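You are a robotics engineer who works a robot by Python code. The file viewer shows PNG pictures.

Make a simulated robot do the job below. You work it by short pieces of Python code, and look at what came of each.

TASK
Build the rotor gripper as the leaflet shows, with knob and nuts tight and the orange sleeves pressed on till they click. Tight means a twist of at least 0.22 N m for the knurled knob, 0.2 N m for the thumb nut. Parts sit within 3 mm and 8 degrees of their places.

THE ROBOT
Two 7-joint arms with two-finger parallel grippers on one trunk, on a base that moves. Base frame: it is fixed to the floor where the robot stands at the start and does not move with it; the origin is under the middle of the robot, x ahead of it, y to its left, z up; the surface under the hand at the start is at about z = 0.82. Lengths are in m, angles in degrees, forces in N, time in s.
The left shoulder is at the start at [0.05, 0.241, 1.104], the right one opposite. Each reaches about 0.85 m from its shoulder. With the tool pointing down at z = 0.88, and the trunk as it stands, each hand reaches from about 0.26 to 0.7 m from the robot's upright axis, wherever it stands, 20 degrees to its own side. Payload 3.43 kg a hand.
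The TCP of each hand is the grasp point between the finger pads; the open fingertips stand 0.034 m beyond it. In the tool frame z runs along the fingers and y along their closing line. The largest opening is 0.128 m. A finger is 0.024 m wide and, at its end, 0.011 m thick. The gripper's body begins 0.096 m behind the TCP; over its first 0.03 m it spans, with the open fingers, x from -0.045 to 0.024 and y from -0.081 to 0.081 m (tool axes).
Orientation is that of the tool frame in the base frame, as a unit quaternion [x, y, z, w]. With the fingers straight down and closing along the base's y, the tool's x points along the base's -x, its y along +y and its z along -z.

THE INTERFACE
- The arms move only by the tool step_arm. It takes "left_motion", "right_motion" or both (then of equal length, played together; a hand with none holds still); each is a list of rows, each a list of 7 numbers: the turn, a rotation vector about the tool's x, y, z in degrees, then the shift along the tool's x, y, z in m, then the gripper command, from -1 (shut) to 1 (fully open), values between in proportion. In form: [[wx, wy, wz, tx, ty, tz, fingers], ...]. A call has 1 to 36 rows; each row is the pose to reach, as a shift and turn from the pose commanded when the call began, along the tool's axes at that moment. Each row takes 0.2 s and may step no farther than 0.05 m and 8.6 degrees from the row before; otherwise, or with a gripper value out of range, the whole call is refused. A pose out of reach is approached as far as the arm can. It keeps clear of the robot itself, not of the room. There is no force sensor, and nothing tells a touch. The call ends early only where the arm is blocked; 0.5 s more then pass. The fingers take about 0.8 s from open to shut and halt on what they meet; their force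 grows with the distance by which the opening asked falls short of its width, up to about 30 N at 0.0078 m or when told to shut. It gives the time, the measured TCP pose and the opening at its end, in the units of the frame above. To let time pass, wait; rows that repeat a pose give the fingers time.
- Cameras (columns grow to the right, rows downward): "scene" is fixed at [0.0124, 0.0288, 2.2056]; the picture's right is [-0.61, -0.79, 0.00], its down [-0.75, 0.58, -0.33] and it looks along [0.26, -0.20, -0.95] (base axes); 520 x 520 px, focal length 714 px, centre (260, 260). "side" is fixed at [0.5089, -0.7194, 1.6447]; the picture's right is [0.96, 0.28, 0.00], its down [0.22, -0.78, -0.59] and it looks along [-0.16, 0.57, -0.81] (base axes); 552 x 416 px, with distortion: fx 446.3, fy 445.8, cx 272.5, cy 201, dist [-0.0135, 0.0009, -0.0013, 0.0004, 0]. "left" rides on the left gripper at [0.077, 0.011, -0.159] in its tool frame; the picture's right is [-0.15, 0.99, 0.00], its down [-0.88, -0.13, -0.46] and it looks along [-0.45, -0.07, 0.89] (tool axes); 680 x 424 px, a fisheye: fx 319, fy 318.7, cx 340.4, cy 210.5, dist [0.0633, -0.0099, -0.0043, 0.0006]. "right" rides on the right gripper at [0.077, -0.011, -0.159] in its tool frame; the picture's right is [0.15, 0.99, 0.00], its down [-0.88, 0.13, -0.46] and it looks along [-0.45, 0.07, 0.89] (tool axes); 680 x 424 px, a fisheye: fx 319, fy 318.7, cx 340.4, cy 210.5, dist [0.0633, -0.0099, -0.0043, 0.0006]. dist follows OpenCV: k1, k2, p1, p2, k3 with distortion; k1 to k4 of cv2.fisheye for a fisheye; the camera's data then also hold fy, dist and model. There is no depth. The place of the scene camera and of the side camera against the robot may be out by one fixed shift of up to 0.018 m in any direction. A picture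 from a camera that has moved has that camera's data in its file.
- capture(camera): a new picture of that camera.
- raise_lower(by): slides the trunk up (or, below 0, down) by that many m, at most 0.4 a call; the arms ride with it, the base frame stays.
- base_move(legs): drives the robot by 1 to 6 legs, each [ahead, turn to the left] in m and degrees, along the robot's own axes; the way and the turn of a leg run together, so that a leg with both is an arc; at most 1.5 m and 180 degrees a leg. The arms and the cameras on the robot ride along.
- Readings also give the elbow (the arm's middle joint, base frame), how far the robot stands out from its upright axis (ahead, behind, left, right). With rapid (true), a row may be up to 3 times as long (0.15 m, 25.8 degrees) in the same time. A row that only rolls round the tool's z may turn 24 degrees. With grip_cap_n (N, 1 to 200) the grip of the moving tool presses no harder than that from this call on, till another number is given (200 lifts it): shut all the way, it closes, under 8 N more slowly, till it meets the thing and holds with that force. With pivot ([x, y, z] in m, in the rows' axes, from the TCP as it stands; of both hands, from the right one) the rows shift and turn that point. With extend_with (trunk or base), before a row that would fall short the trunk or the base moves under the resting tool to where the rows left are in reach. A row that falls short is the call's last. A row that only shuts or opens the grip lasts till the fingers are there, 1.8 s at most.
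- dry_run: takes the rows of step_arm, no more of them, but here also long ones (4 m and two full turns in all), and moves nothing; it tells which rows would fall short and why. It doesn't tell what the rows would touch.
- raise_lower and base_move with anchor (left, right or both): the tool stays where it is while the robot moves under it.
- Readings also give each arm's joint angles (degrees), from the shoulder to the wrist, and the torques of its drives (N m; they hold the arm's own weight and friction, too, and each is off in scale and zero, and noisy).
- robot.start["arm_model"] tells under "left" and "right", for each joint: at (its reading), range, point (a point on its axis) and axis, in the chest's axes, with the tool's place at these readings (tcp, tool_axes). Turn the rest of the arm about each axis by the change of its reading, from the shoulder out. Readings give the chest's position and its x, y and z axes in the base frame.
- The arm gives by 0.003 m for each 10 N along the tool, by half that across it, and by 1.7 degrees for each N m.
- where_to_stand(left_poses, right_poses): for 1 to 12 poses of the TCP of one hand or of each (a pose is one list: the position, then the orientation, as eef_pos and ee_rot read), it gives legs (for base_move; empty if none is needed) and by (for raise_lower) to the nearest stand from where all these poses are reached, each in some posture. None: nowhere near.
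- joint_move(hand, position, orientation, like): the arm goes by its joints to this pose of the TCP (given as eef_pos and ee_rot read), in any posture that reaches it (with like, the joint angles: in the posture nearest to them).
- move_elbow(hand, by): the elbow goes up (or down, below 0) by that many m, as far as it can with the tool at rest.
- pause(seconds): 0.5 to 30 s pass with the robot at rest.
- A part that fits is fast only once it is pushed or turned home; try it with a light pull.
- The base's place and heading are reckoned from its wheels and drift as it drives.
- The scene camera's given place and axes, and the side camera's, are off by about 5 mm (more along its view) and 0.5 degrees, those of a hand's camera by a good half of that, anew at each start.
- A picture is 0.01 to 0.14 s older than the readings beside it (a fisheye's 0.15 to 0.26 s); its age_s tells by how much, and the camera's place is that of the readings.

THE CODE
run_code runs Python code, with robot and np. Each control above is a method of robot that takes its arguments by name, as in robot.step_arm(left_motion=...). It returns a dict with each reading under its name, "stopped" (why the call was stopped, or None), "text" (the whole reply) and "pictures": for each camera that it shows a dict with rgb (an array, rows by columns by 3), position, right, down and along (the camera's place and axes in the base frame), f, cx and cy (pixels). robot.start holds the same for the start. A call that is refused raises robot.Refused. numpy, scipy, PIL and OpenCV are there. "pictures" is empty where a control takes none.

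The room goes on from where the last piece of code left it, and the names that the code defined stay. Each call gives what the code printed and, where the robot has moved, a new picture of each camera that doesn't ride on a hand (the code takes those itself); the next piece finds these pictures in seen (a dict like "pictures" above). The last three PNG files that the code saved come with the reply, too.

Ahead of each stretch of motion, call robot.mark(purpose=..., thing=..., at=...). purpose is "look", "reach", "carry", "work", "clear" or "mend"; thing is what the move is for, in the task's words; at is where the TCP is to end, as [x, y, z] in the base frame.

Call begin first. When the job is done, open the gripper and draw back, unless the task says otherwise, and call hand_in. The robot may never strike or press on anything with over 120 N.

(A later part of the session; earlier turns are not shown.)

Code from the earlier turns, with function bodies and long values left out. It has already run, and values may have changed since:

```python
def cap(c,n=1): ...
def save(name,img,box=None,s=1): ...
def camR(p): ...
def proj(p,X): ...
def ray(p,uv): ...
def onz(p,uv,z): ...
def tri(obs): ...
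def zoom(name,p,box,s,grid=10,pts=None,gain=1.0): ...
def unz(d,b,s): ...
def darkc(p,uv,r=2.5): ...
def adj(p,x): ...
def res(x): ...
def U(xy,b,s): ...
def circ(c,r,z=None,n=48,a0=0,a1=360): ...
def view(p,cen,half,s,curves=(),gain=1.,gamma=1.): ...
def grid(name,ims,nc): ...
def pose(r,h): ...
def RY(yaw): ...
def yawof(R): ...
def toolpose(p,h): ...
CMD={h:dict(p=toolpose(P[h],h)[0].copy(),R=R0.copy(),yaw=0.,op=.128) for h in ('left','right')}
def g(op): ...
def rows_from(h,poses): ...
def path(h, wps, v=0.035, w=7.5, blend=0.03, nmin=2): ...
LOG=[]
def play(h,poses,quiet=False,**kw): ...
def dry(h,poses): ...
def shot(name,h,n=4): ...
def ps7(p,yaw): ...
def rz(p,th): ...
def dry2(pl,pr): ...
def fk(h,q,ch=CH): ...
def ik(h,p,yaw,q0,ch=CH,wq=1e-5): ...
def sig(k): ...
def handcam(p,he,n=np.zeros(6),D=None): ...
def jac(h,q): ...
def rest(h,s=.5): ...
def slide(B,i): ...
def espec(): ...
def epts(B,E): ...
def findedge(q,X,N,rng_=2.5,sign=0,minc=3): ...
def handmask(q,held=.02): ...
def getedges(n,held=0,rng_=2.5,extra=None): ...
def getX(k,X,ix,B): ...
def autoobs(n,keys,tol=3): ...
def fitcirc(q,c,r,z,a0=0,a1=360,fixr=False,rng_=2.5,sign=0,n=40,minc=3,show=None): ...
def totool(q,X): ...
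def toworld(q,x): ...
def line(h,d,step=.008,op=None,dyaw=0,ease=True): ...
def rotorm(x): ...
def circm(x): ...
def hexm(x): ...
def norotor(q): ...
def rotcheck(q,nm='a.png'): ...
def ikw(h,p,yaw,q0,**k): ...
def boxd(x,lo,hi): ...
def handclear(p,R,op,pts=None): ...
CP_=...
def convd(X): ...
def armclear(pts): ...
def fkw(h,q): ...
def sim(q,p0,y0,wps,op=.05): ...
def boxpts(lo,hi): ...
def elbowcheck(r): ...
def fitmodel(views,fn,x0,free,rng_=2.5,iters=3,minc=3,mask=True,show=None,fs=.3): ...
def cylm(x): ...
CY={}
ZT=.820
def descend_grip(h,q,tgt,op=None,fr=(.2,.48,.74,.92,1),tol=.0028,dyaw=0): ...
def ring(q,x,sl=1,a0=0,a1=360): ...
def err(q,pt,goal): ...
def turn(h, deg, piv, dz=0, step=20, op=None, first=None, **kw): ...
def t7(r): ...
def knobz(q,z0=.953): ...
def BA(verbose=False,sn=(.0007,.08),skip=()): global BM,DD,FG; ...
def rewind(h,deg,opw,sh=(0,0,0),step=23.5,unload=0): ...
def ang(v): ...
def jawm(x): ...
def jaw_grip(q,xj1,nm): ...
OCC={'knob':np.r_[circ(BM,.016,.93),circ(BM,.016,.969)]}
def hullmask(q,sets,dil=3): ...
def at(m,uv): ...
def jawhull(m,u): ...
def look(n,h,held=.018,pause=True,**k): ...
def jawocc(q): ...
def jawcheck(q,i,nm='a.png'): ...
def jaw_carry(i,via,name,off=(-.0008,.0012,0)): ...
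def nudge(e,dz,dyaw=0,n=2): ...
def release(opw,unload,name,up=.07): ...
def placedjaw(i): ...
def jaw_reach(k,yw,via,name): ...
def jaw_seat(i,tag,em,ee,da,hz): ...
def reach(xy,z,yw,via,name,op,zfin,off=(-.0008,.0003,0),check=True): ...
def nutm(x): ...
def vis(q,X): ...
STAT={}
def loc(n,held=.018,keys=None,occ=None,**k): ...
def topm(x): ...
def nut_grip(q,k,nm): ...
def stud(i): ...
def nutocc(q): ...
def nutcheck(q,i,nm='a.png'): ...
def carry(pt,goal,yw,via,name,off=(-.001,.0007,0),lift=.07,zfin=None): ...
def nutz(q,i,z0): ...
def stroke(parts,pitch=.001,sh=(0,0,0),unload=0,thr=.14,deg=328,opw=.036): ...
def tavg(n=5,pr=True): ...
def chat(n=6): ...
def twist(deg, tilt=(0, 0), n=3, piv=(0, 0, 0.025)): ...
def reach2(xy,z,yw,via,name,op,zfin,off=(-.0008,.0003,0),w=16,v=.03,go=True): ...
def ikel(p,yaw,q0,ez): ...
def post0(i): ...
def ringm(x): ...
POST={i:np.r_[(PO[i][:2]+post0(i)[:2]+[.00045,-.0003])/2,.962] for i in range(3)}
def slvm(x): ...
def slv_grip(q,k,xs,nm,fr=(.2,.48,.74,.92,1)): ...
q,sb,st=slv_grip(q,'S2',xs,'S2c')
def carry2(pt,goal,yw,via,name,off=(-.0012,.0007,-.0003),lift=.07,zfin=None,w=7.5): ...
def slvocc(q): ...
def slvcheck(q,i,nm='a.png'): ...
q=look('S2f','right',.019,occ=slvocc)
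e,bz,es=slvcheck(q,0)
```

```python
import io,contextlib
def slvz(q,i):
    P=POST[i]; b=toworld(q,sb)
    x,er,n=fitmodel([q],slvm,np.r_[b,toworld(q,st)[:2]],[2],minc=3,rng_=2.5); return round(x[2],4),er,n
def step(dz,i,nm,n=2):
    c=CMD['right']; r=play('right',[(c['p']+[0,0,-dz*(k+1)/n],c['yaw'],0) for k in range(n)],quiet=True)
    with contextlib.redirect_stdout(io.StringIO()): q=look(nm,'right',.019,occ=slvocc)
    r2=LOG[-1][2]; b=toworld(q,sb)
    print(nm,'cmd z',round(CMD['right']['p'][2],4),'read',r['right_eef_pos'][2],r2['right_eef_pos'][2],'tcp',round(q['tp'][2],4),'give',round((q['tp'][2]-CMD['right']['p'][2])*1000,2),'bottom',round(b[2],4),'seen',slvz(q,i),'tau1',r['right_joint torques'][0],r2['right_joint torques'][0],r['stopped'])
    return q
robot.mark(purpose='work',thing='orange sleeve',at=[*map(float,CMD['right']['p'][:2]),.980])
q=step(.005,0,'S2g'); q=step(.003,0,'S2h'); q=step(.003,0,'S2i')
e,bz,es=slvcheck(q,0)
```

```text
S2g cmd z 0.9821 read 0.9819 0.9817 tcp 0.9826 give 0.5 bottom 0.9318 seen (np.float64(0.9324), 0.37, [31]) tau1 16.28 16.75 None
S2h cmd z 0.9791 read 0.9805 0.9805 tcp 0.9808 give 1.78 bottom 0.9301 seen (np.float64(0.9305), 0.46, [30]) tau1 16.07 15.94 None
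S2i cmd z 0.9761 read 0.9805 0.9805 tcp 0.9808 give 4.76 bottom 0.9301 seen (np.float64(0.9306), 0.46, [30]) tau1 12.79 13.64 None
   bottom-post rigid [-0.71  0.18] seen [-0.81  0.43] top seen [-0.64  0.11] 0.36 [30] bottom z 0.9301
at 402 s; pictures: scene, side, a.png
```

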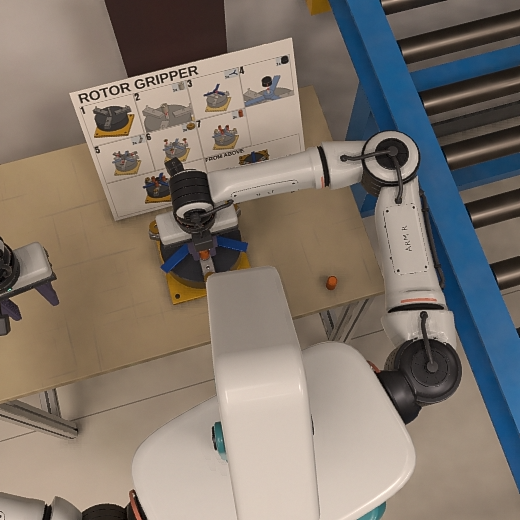

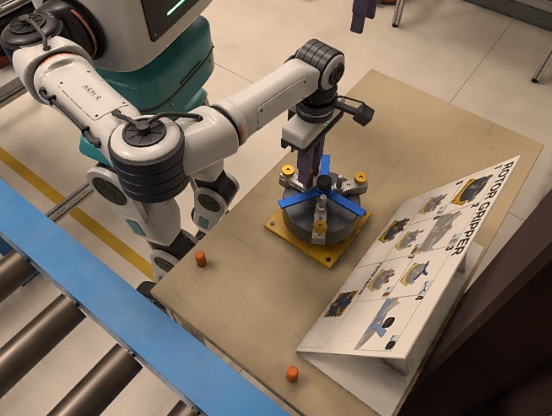

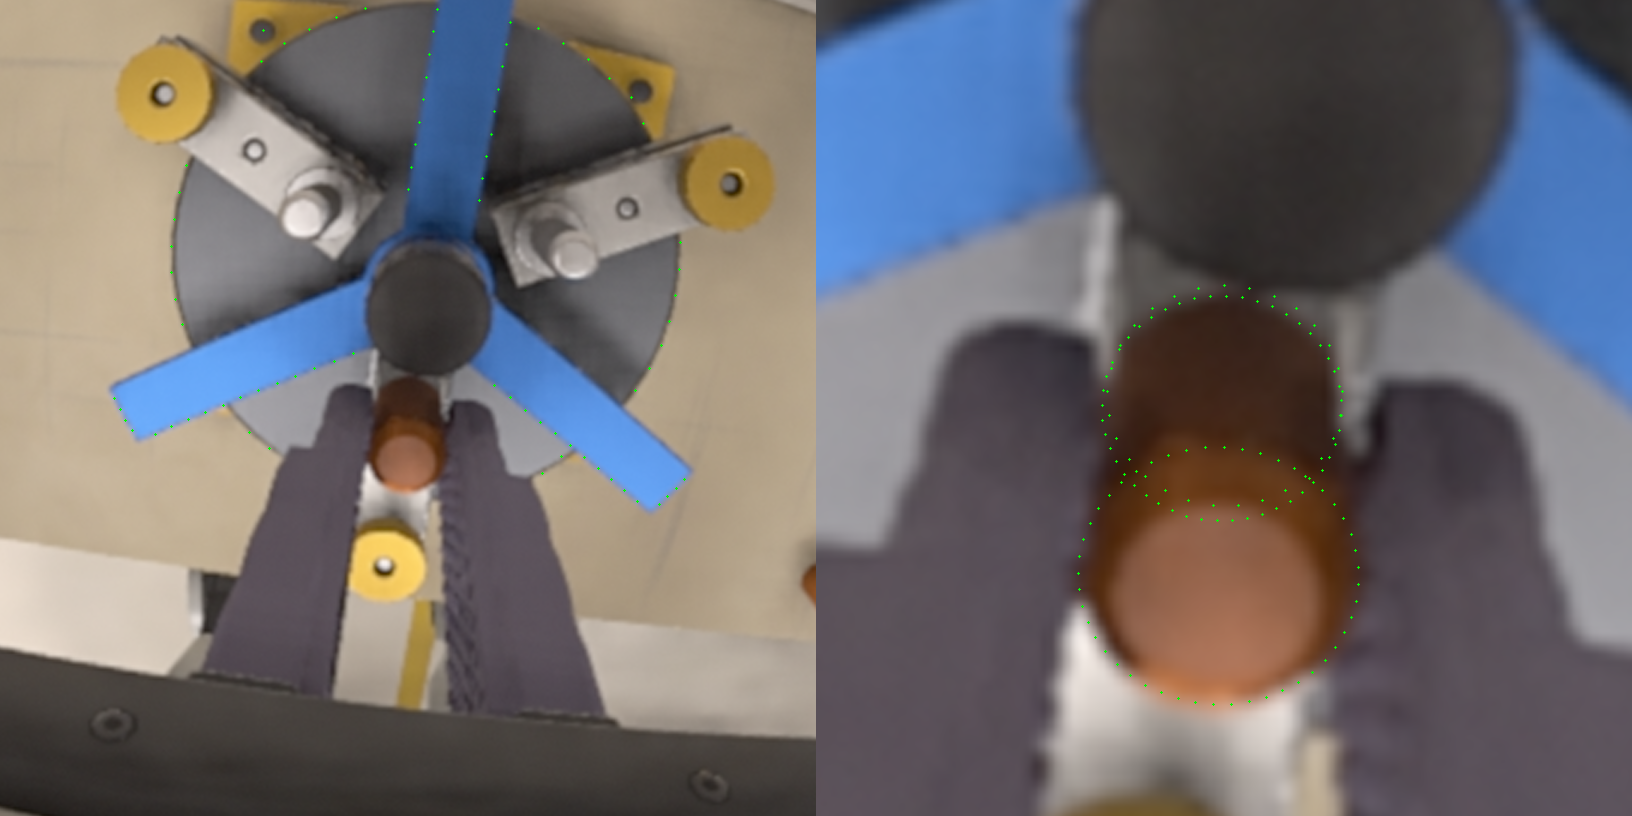

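```python
q=step(.0025,0,'S2j',n=1)
e,bz,es=slvcheck(q,0)
```

```text
S2j cmd z 0.9736 read 0.9805 0.9805 tcp 0.9808 give 7.22 bottom 0.93 seen (np.float64(0.9306), 0.45, [30]) tau1 10.89 11.53 None
   bottom-post rigid [-0.7   0.21] seen [-0.64  0.32] top seen [-0.69  0.16] 0.45 [31] bottom z 0.93
at 403 s; pictures: scene, side, a.png
```

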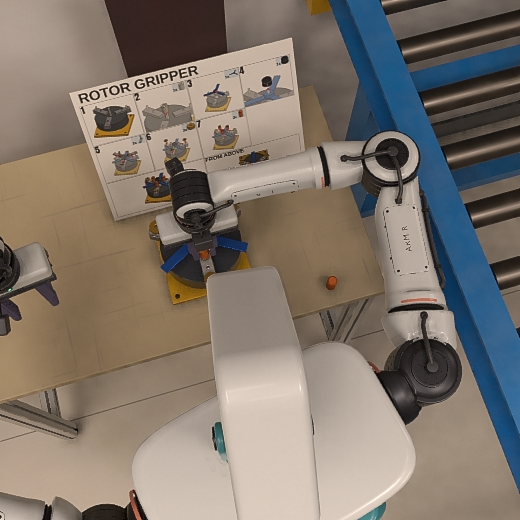

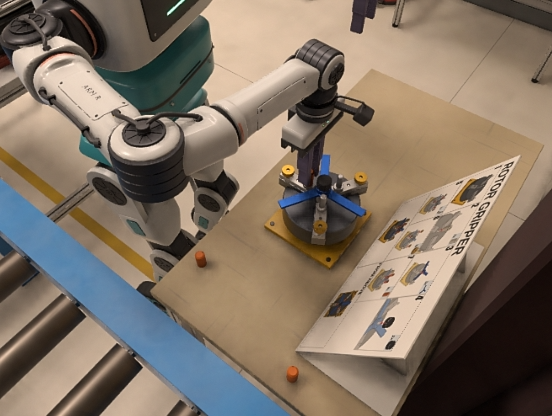

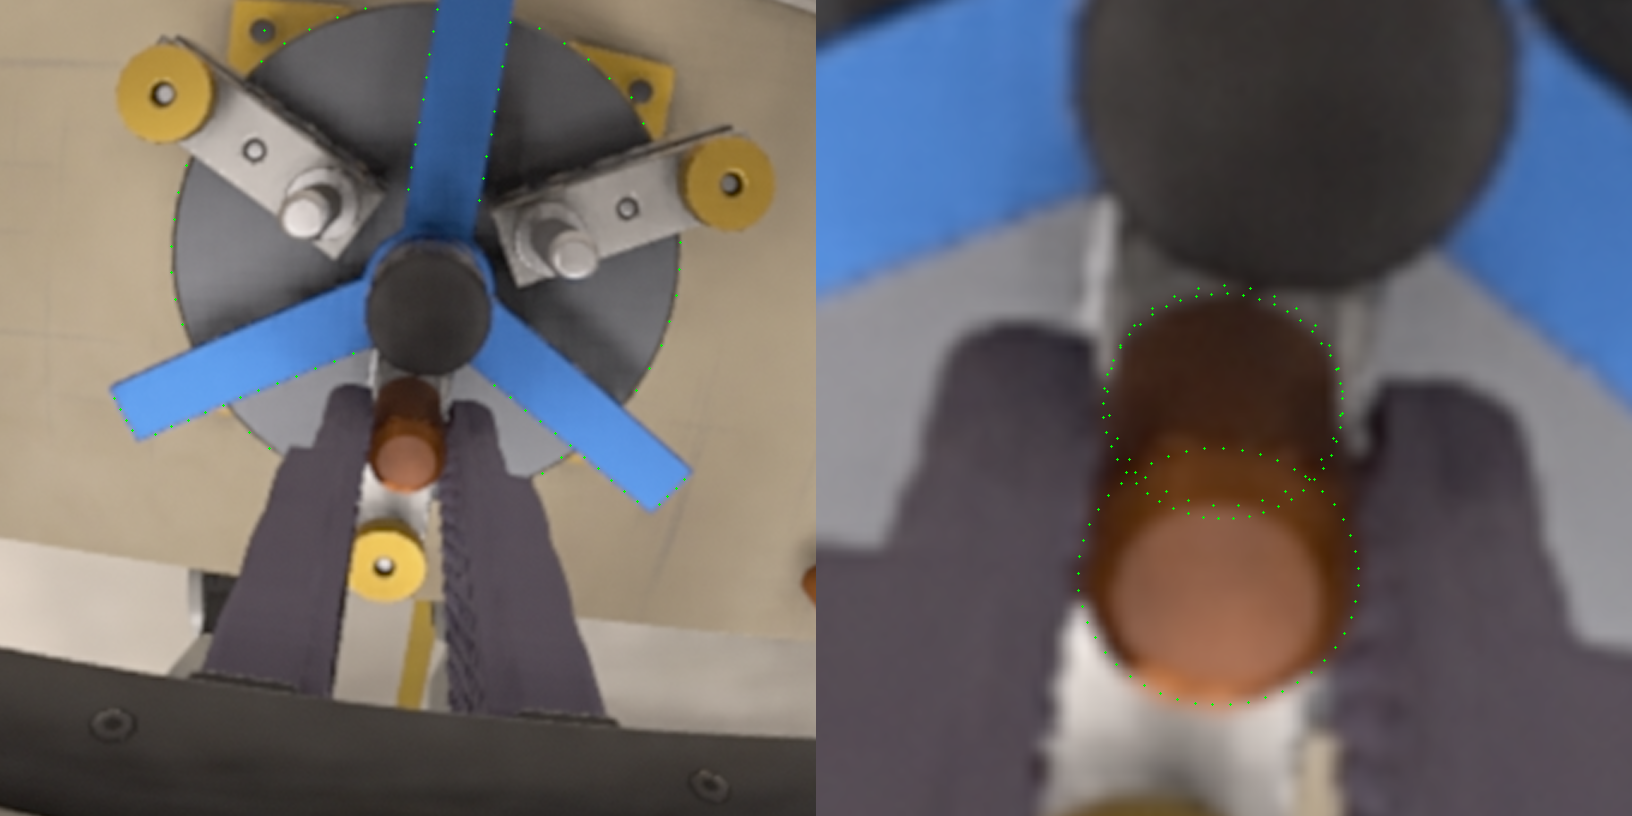

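```python
q=step(.003,0,'S2k',n=1)
c=CMD['right']; zc=q['tp'][2]
q=step(-(zc+.0025-c['p'][2]),0,'S2l',n=4)
e,bz,es=slvcheck(q,0)
```

```text
S2k cmd z 0.9706 read 0.9805 0.9805 tcp 0.9807 give 10.12 bottom 0.93 seen (np.float64(0.9303), 0.51, [32]) tau1 8.29 8.99 None
S2l cmd z 0.9832 read 0.9805 0.9805 tcp 0.9807 give -2.47 bottom 0.93 seen (np.float64(0.9304), 0.5, [30]) tau1 20.65 19.87 None
   bottom-post rigid [-0.65  0.19] seen [-0.53  0.04] top seen [-0.66  0.05] 0.51 [31] bottom z 0.93
at 405 s; pictures: scene, side, a.png
```

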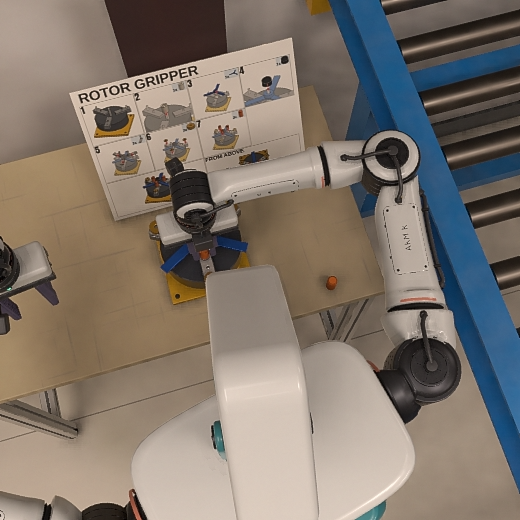

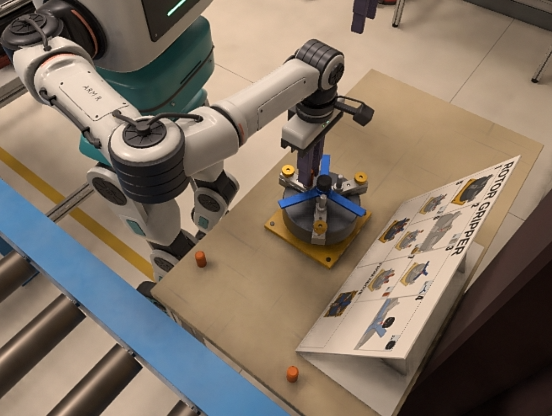

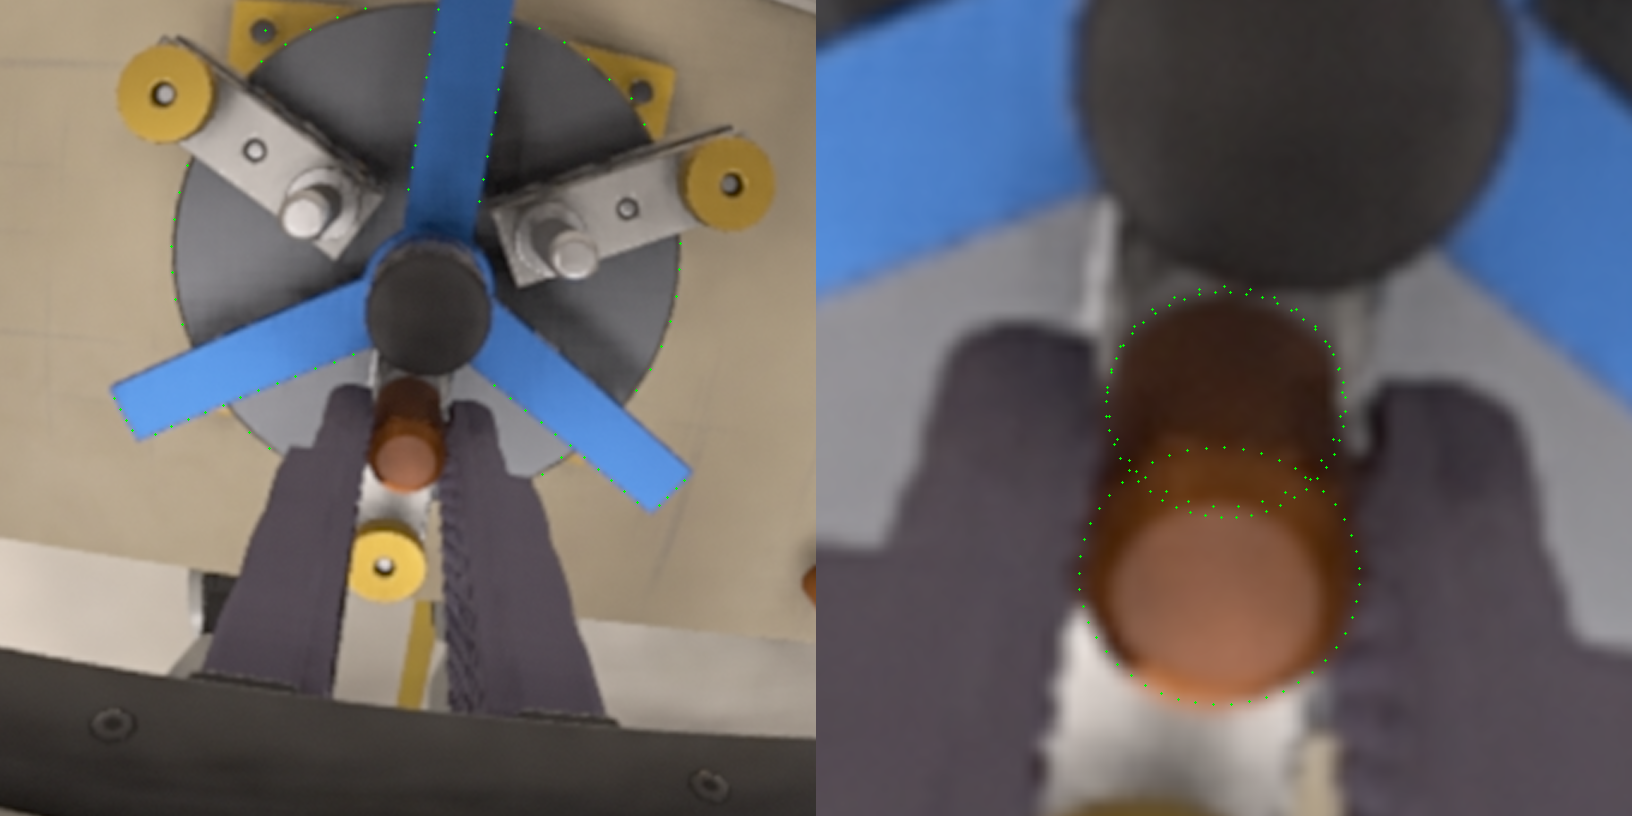

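```python
r=release(.032,-.002,'orange sleeve',up=.05)
OCC['slv0']=np.r_[circ(POST[0],.0105,.929,n=16),circ(POST[0],.0105,.968,n=16)]
print(CMD['right']['p'])
r=reach(CY['S1'],.905,-141.15,[((.37,-.21,1.035),.4),((.275,-.308,1.015),.95)],'orange sleeve',.04,.8715)
q=look('S1a','right',.02)
xs,e,n=fitmodel([q],cylm,CY['S1'],[0,1],minc=4); print(xs,e,n,xs[:2]-q['tp'][:2])
qq,er=ikw('right',np.r_[xs[:2],.8715],-141.15,r['right_joint angles']); x_,R_,pts,_=fkw('right',qq); print(np.round(pts[3],3),armclear(pts))
grid('a.png',[view(q,xs[:3],220,2.2,[onz(q,q['used'],.9)] if len(q['used'])>1 else [],gamma=.7),view(q,xs[:3]-[0,0,.015],40,12.1,[cylm(xs)[0]],gamma=.7)],2)
```

```text
[ 0.4275 -0.1519  1.0312]
every row is in reach
t 410.6 stopped None meas-cmd mm [-1.6  1.3 -0.7] rot [-0.29 -0.22 -0.06] op 0.0401
  q [80.5, 75.4, -99.5, 135.8, -105.5, 78.9, 14.2] tau [7.94, 0.63, 3.59, 1.23, -0.02, 0.07, 0.03] chest [0.0001, -0.0009, 1.2225]
elbow [0.059, -0.5535, 1.2062] arm clear [74. 50.] hand conv 96.0 leaf 227.0
rest t 411.1 meas-cmd mm [-1.6  1.1 -0.7] rot [-0.29 -0.22 -0.06] op 0.0401 tau [8.04, 1.35, 3.56, 1.34, 0.07, 0.15, 0.0]
S1a marks [] edges 0 0 48 cost 2.3 noise [-0.39 -0.48 -1.08  0.01  0.02 -0.09] sd [0.91 1.03 0.9 ]
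   tcp [ 0.2505 -0.3314  0.9044] tcp-cmd [-1.42  0.61 -0.56] rot [-0.33 -0.11  0.02]
[ 0.2504 -0.3319  0.8548  0.8204  0.0098] 0.17 [48] [-0.0001 -0.0005]
[ 0.064 -0.551  1.195] [65. 31.]
at 411 s; pictures: scene, side, a.png
```

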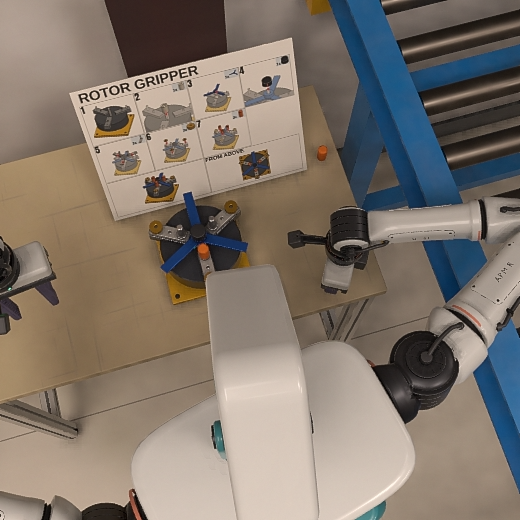

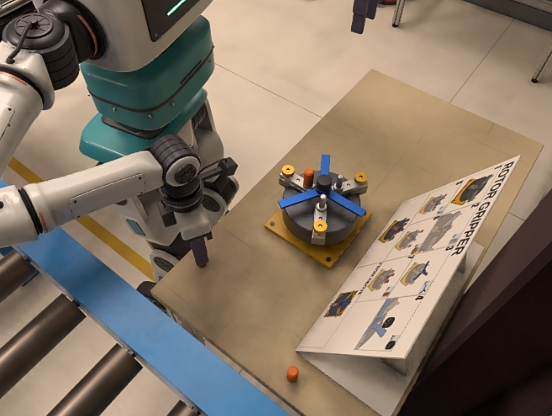

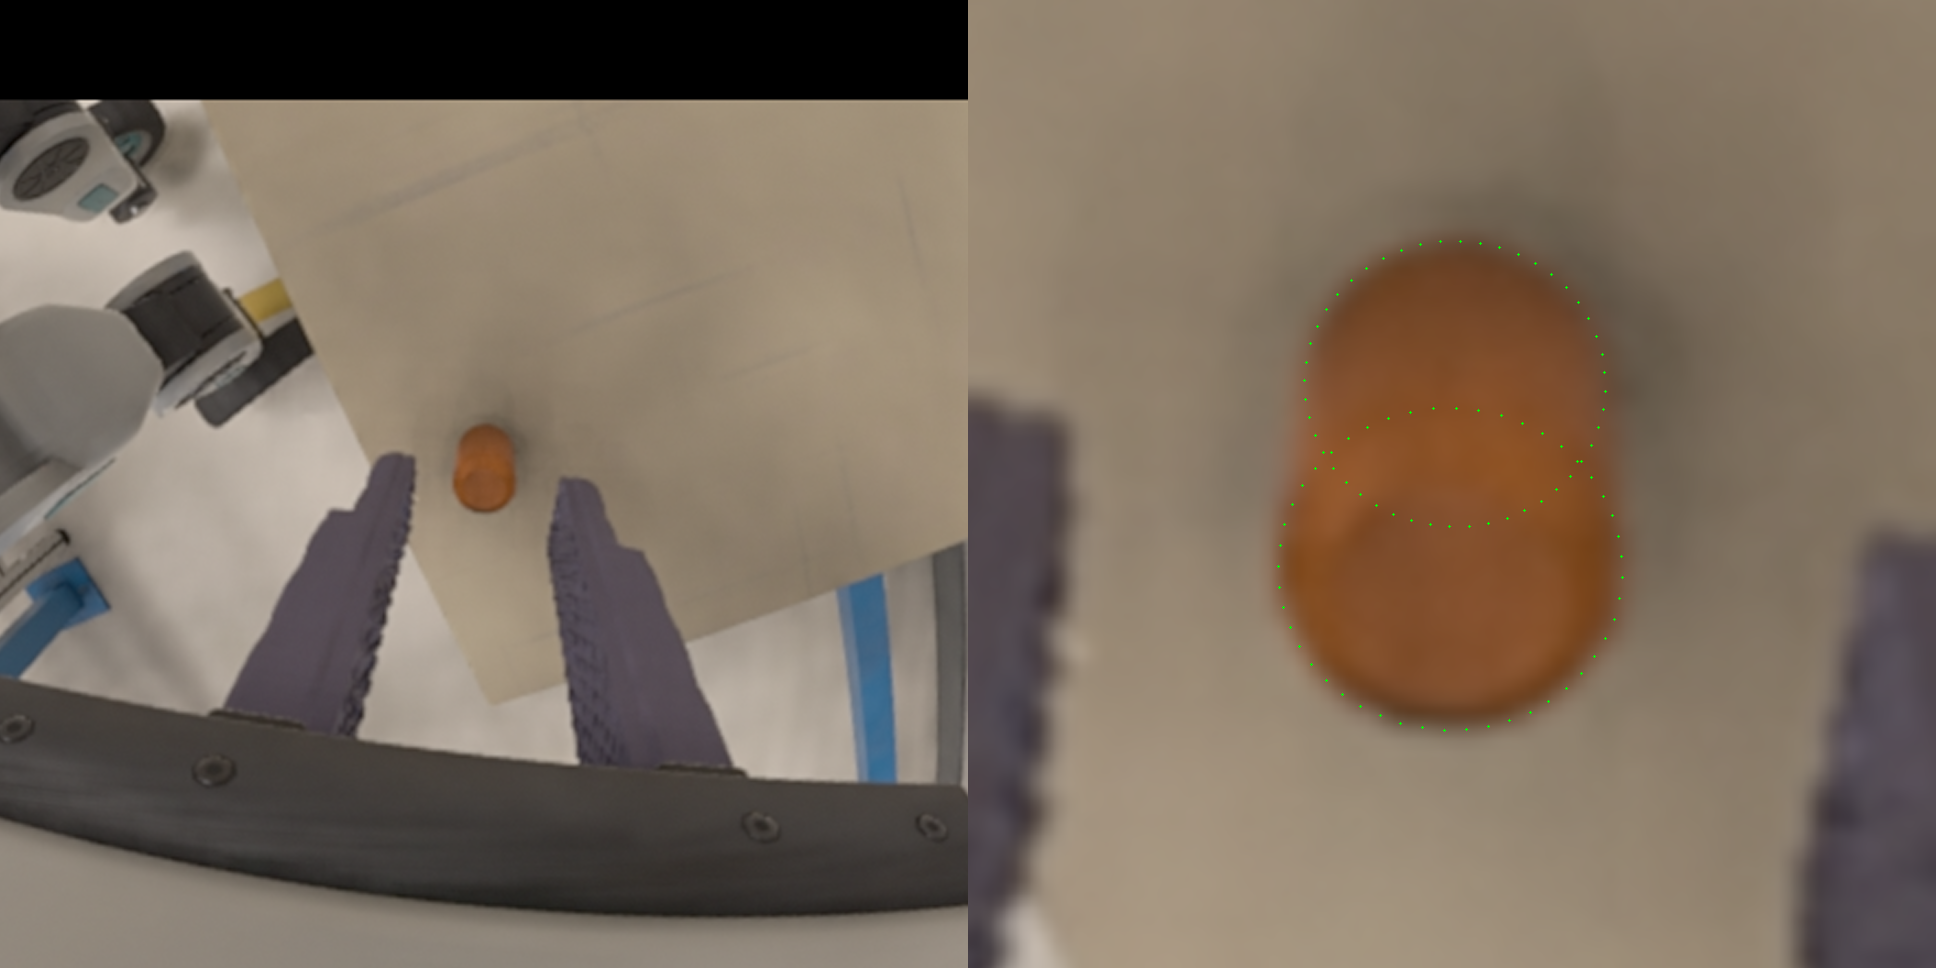

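```python
def slv_grip(q,k,xs,nm,fr=(.2,.48,.74,.92,1),dyaw=0):
    r=descend_grip('right',q,np.r_[xs[:2],.8718],tol=.004,fr=fr,dyaw=dyaw); elbowcheck(r)
    q=look(nm,'right',.019)
    STAT.pop(k)
    x,e,n=fitmodel([q],slvm,np.r_[xs[:2],ZT,xs[:2]],[0,1,3,4],minc=3,rng_=2); print(x,e,n)
    sb=totool(q,x[:3]); st=totool(q,[x[3],x[4],ZT+.0348]); print('bottom in tool',sb,'top',st)
    grid('a.png',[view(q,x[:3],200,2.2,[onz(q,q['used'],.9)] if len(q['used'])>1 else [],gamma=.7),view(q,x[:3]+[0,0,.018],36,12.2,[slvm(x)[0]],gamma=.7)],2)
    return q,sb,st
q,sb,st=slv_grip(q,'S1',xs,'S1b')
```

```text
t 412.3 stopped None meas-cmd mm [-0.4  1.5 -0.5] rot [-0.32 -0.11 -0.06] op 0.0401
  q [76.1, 73.8, -101.8, 133.4, -110.8, 75.0, 14.8] tau [7.77, 1.25, 3.36, 1.58, -0.04, 0.07, -0.01] chest [0.0002, -0.0008, 1.2225]
t 413.1 stopped None meas-cmd mm [-1.3  2.  -0.8] rot [-0.32 -0.11 -0.06] op 0.019
  q [76.1, 73.7, -101.7, 133.4, -110.9, 75.0, 15.0] tau [7.73, 1.49, 3.64, 1.91, 0.07, 0.15, 0.0] chest [0.0002, -0.0008, 1.2225]
elbow [0.066, -0.5507, 1.1927] arm clear [64. 31.] hand conv 96.0 leaf 226.0
rest t 413.6 meas-cmd mm [-1.4  2.  -0.8] rot [-0.32 -0.11 -0.06] op 0.019 tau [8.29, 1.42, 3.74, 1.48, 0.07, 0.16, -0.01]
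S1b marks [] edges 0 0 23 cost 0.5 noise [ 0.1  -0.62  0.75 -0.01 -0.01 -0.06] sd [0.9  1.09 0.92]
   tcp [ 0.2509 -0.3298  0.8732] tcp-cmd [-0.91  2.7   0.8 ] rot [-0.24 -0.14 -0.23]
[ 0.25   -0.3307  0.82    0.2498 -0.331 ] 0.18 [43]
bottom in tool [-0.0012 -0.0002  0.0532] top [-0.0017  0.0002  0.0184]
at 414 s; pictures: scene, side, a.png
```

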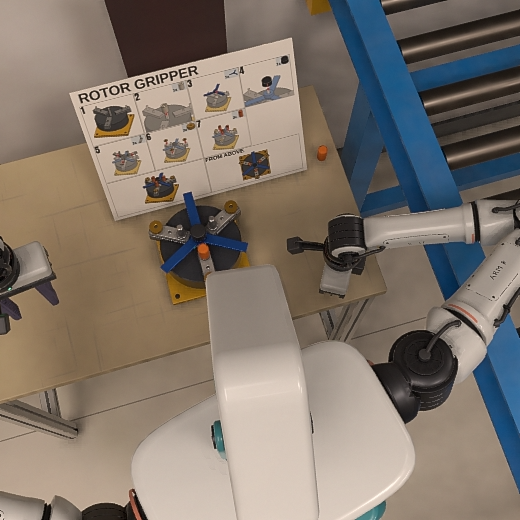

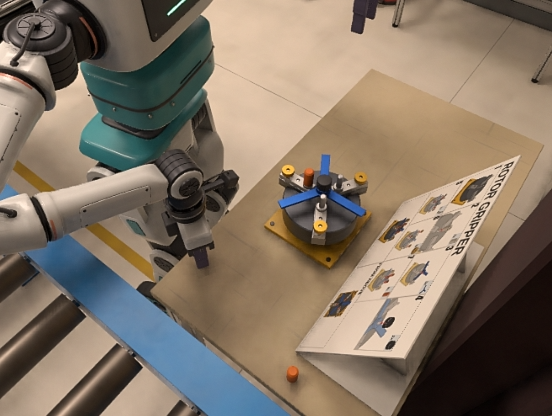

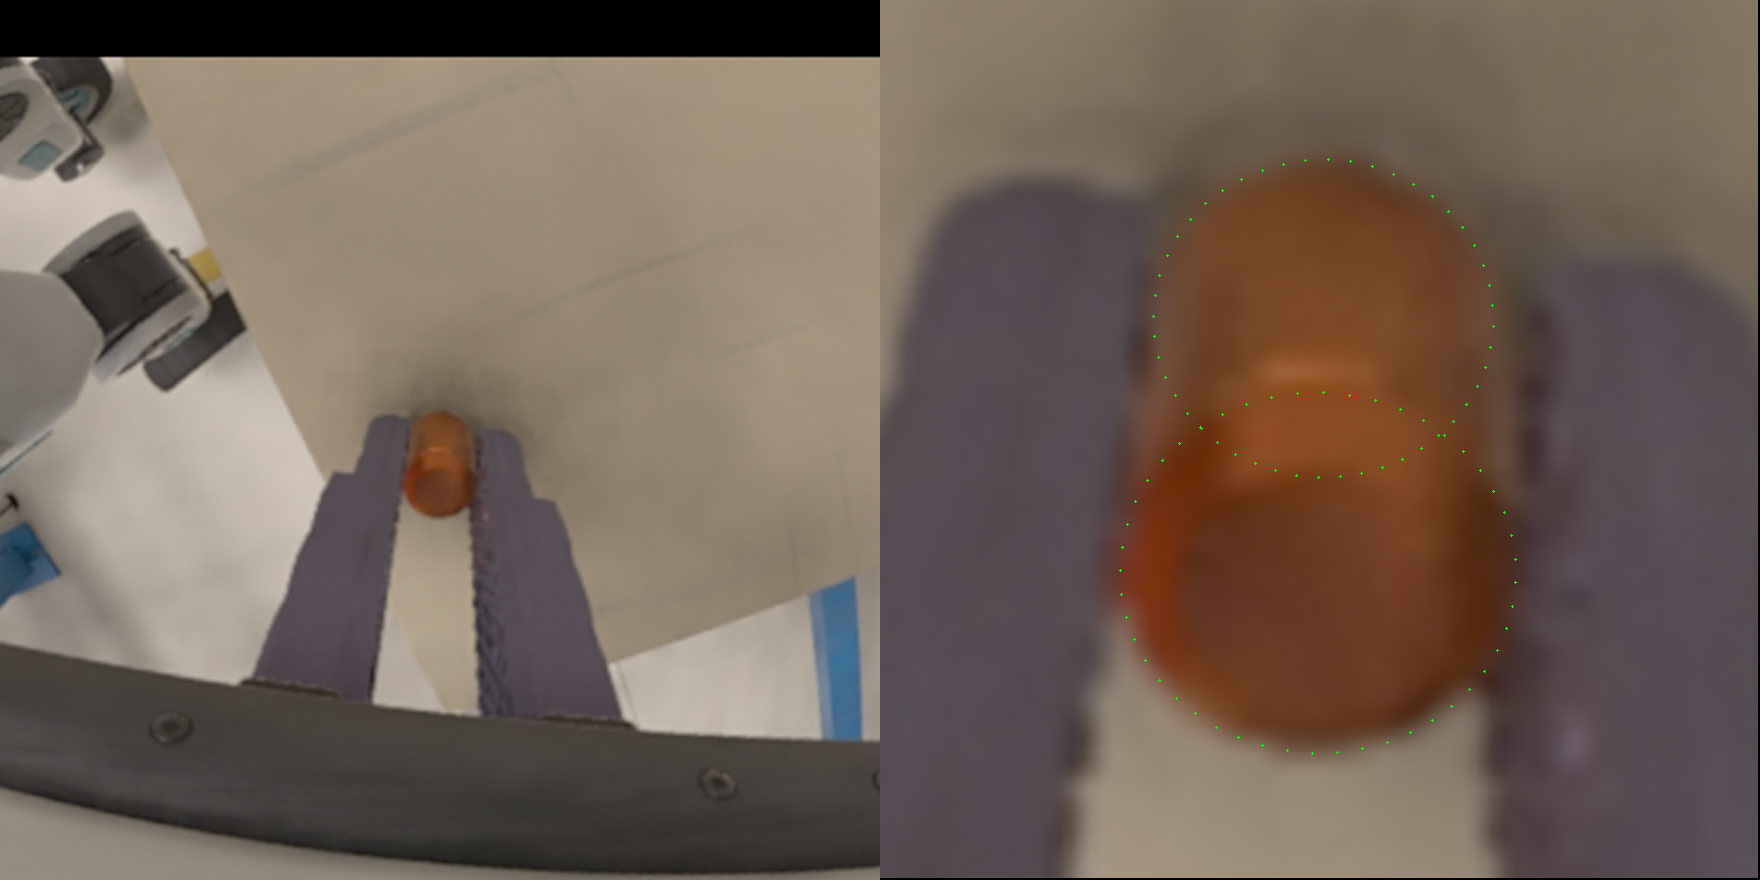

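```python
camt=totool(q,q['position']); print(camt)
def along(p,z): return camt+(p-camt)*(z-camt[2])/(p[2]-camt[2])
sb=along(sb,.0514); st=along(st,.0514-.0348); print(sb,st)
# the first sleeve sat (-0.6,+0.2) mm from my post estimate
for i in (0,1,2): POST[i]=POST[i]+[-.0003,.0001,0]
r=carry2(sb,POST[2]+[0,0,.0035],-141.15,[((.285,-.305,1.005),1),((.39,-.22,1.04),1),((.465,-.16,1.04),1)],'orange sleeve',lift=.08,zfin=.981,off=(-.0014,.001,0))
q=look('S1c','right',.019,occ=slvocc); e,bz,es=slvcheck(q,2)
```

```text
[ 0.0758 -0.0078 -0.1559]
[-0.0006 -0.0002  0.0514] [-0.0009  0.0001  0.0166]
leaf 148.0 conv 94.0
every row is in reach 17
t 417.5 stopped None meas-cmd mm [-1.   0.9 -1.6] rot [ 0.04 -0.11 -0.06] op 0.019
  q [95.1, 18.5, -91.1, 81.2, -85.4, 91.1, 14.8] tau [18.15, 0.41, 4.64, -0.3, 0.02, 0.05, 0.0] chest [0.001, -0.0004, 1.2175]
rest t 418.0 meas-cmd mm [-1.   0.8 -1.7] rot [ 0.04 -0.11 -0.06] op 0.019 tau [18.5, 0.34, 4.67, -0.78, 0.08, 0.12, 0.0]
S1c marks ['B2', 'B3', 'B4'] edges 18 34 0 cost 11.9 noise [0.13 0.22 0.37 0.03 0.02 0.21] sd [0.2  0.21 0.33]
   tcp [ 0.489  -0.142   1.0165] tcp-cmd [-0.52  0.28 -0.36] rot [ 0.13 -0.12  0.14]
   bottom-post rigid [ 0.98 -0.61] seen [ 1.2  -0.97] top seen [ 0.82 -1.4 ] 0.25 [28] bottom z 0.9651
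at 418 s; pictures: scene, side, a.png
```

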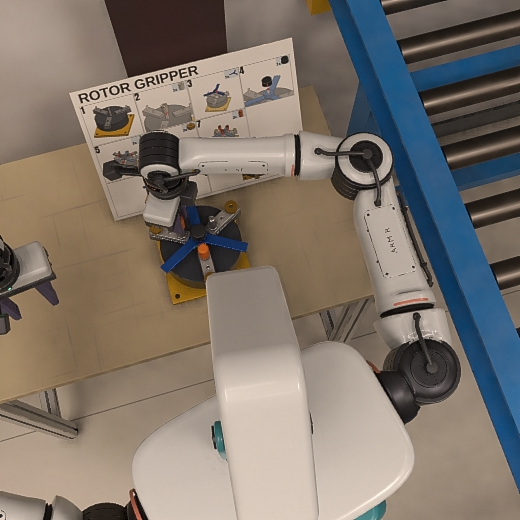

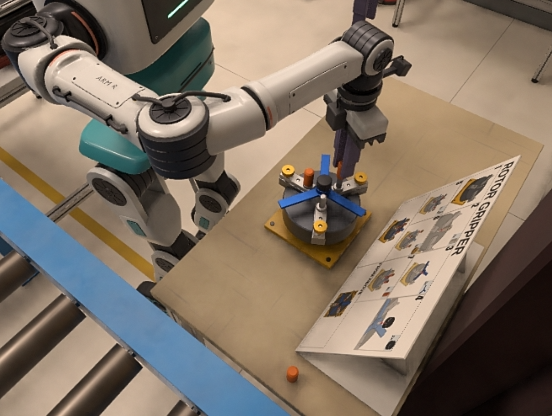

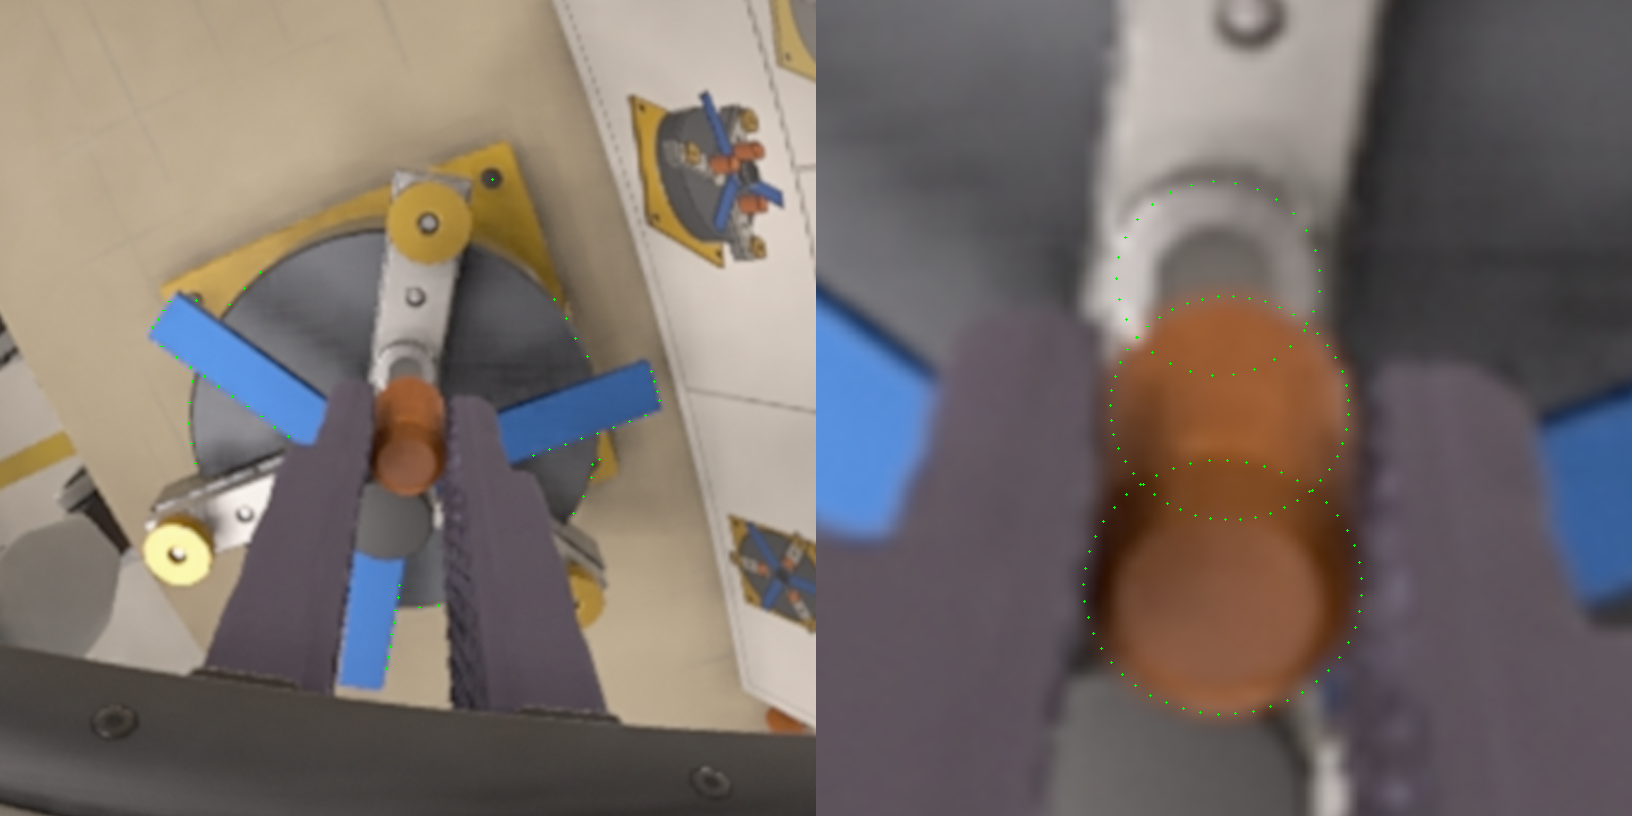

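```python
r=nudge((e+es)/2*.85,.001,n=1)
q=look('S1d','right',.019,occ=slvocc); e,bz,es=slvcheck(q,2)
if np.linalg.norm((e+es)/2)<.0007:
    r=nudge((e+es)/2*.5,bz-.9575,n=3)
    q=look('S1e','right',.019,occ=slvocc); e,bz,es=slvcheck(q,2)
```

```text
t 418.6 stopped None meas-cmd mm [-3.1  0.5 -2.8] rot [ 0.04 -0.11 -0.06] op 0.019
  q [95.0, 18.7, -91.2, 81.9, -85.5, 90.9, 15.2] tau [17.62, -0.07, 4.87, -0.96, 0.16, 0.19, -0.02] chest [0.001, -0.0005, 1.2175]
rest t 419.1 meas-cmd mm [-3.1  0.7 -2.9] rot [ 0.04 -0.11 -0.06] op 0.019 tau [18.31, 0.08, 4.96, -0.73, 0.09, 0.12, 0.01]
S1d marks ['B2', 'B4'] edges 16 35 0 cost 9.1 noise [ 0.29 -0.44 -0.62 -0.    0.01  0.25] sd [0.2  0.2  0.33]
   tcp [ 0.4869 -0.1413  1.0154] tcp-cmd [-1.63  0.31 -0.47] rot [ 0.08 -0.17  0.18]
   bottom-post rigid [-1.01  0.05] seen [-0.99 -0.1 ] top seen [-1.24 -0.67] 0.2 [30] bottom z 0.964
at 419 s; pictures: scene, side, a.png
```

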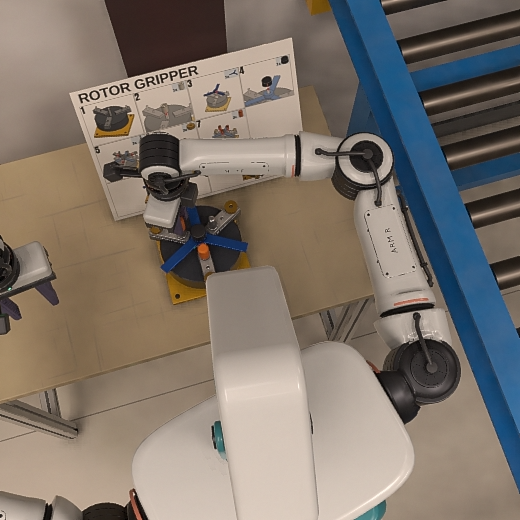

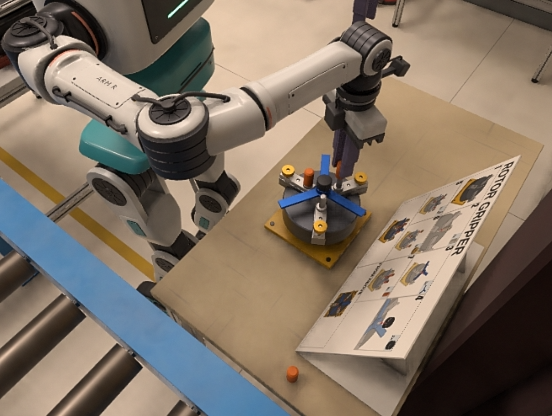

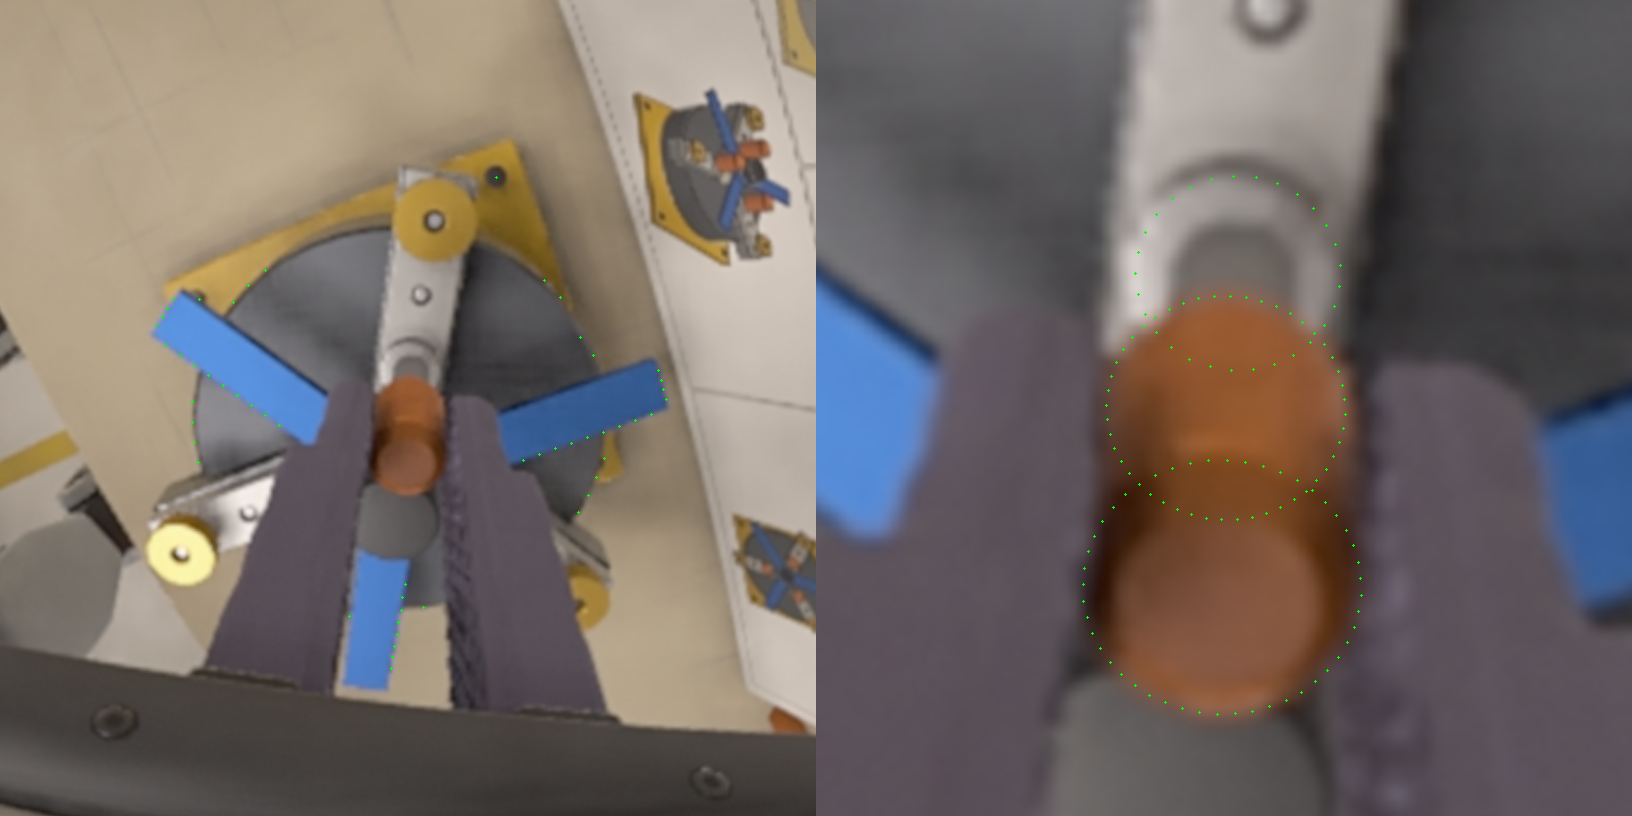

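```python
r=nudge((e+es)/2*.5,bz-.958,n=4)
q=look('S1e','right',.019,occ=slvocc); e,bz,es=slvcheck(q,2)
```

```text
t 420.2 stopped None meas-cmd mm [-1.9  0.6 -2.1] rot [ 0.04 -0.11 -0.06] op 0.019
  q [94.4, 18.5, -91.5, 81.6, -86.0, 90.4, 15.1] tau [17.97, 0.42, 4.94, -0.77, 0.0, 0.06, 0.01] chest [0.001, -0.0004, 1.2175]
rest t 420.7 meas-cmd mm [-1.9  0.5 -2.1] rot [ 0.04 -0.11 -0.06] op 0.019 tau [18.78, 0.48, 4.83, -0.92, 0.06, 0.14, 0.02]
S1e marks ['B2', 'B4'] edges 18 32 0 cost 13.1 noise [0.5  0.11 0.24 0.01 0.01 0.16] sd [0.19 0.2  0.32]
   tcp [ 0.488  -0.1411  1.0093] tcp-cmd [-1.09  0.5  -0.57] rot [ 0.11 -0.25  0.18]
   bottom-post rigid [0.1  0.28] seen [0.33 0.  ] top seen [-0.2  -0.44] 0.32 [31] bottom z 0.9579
at 421 s; pictures: scene, side, a.png
```

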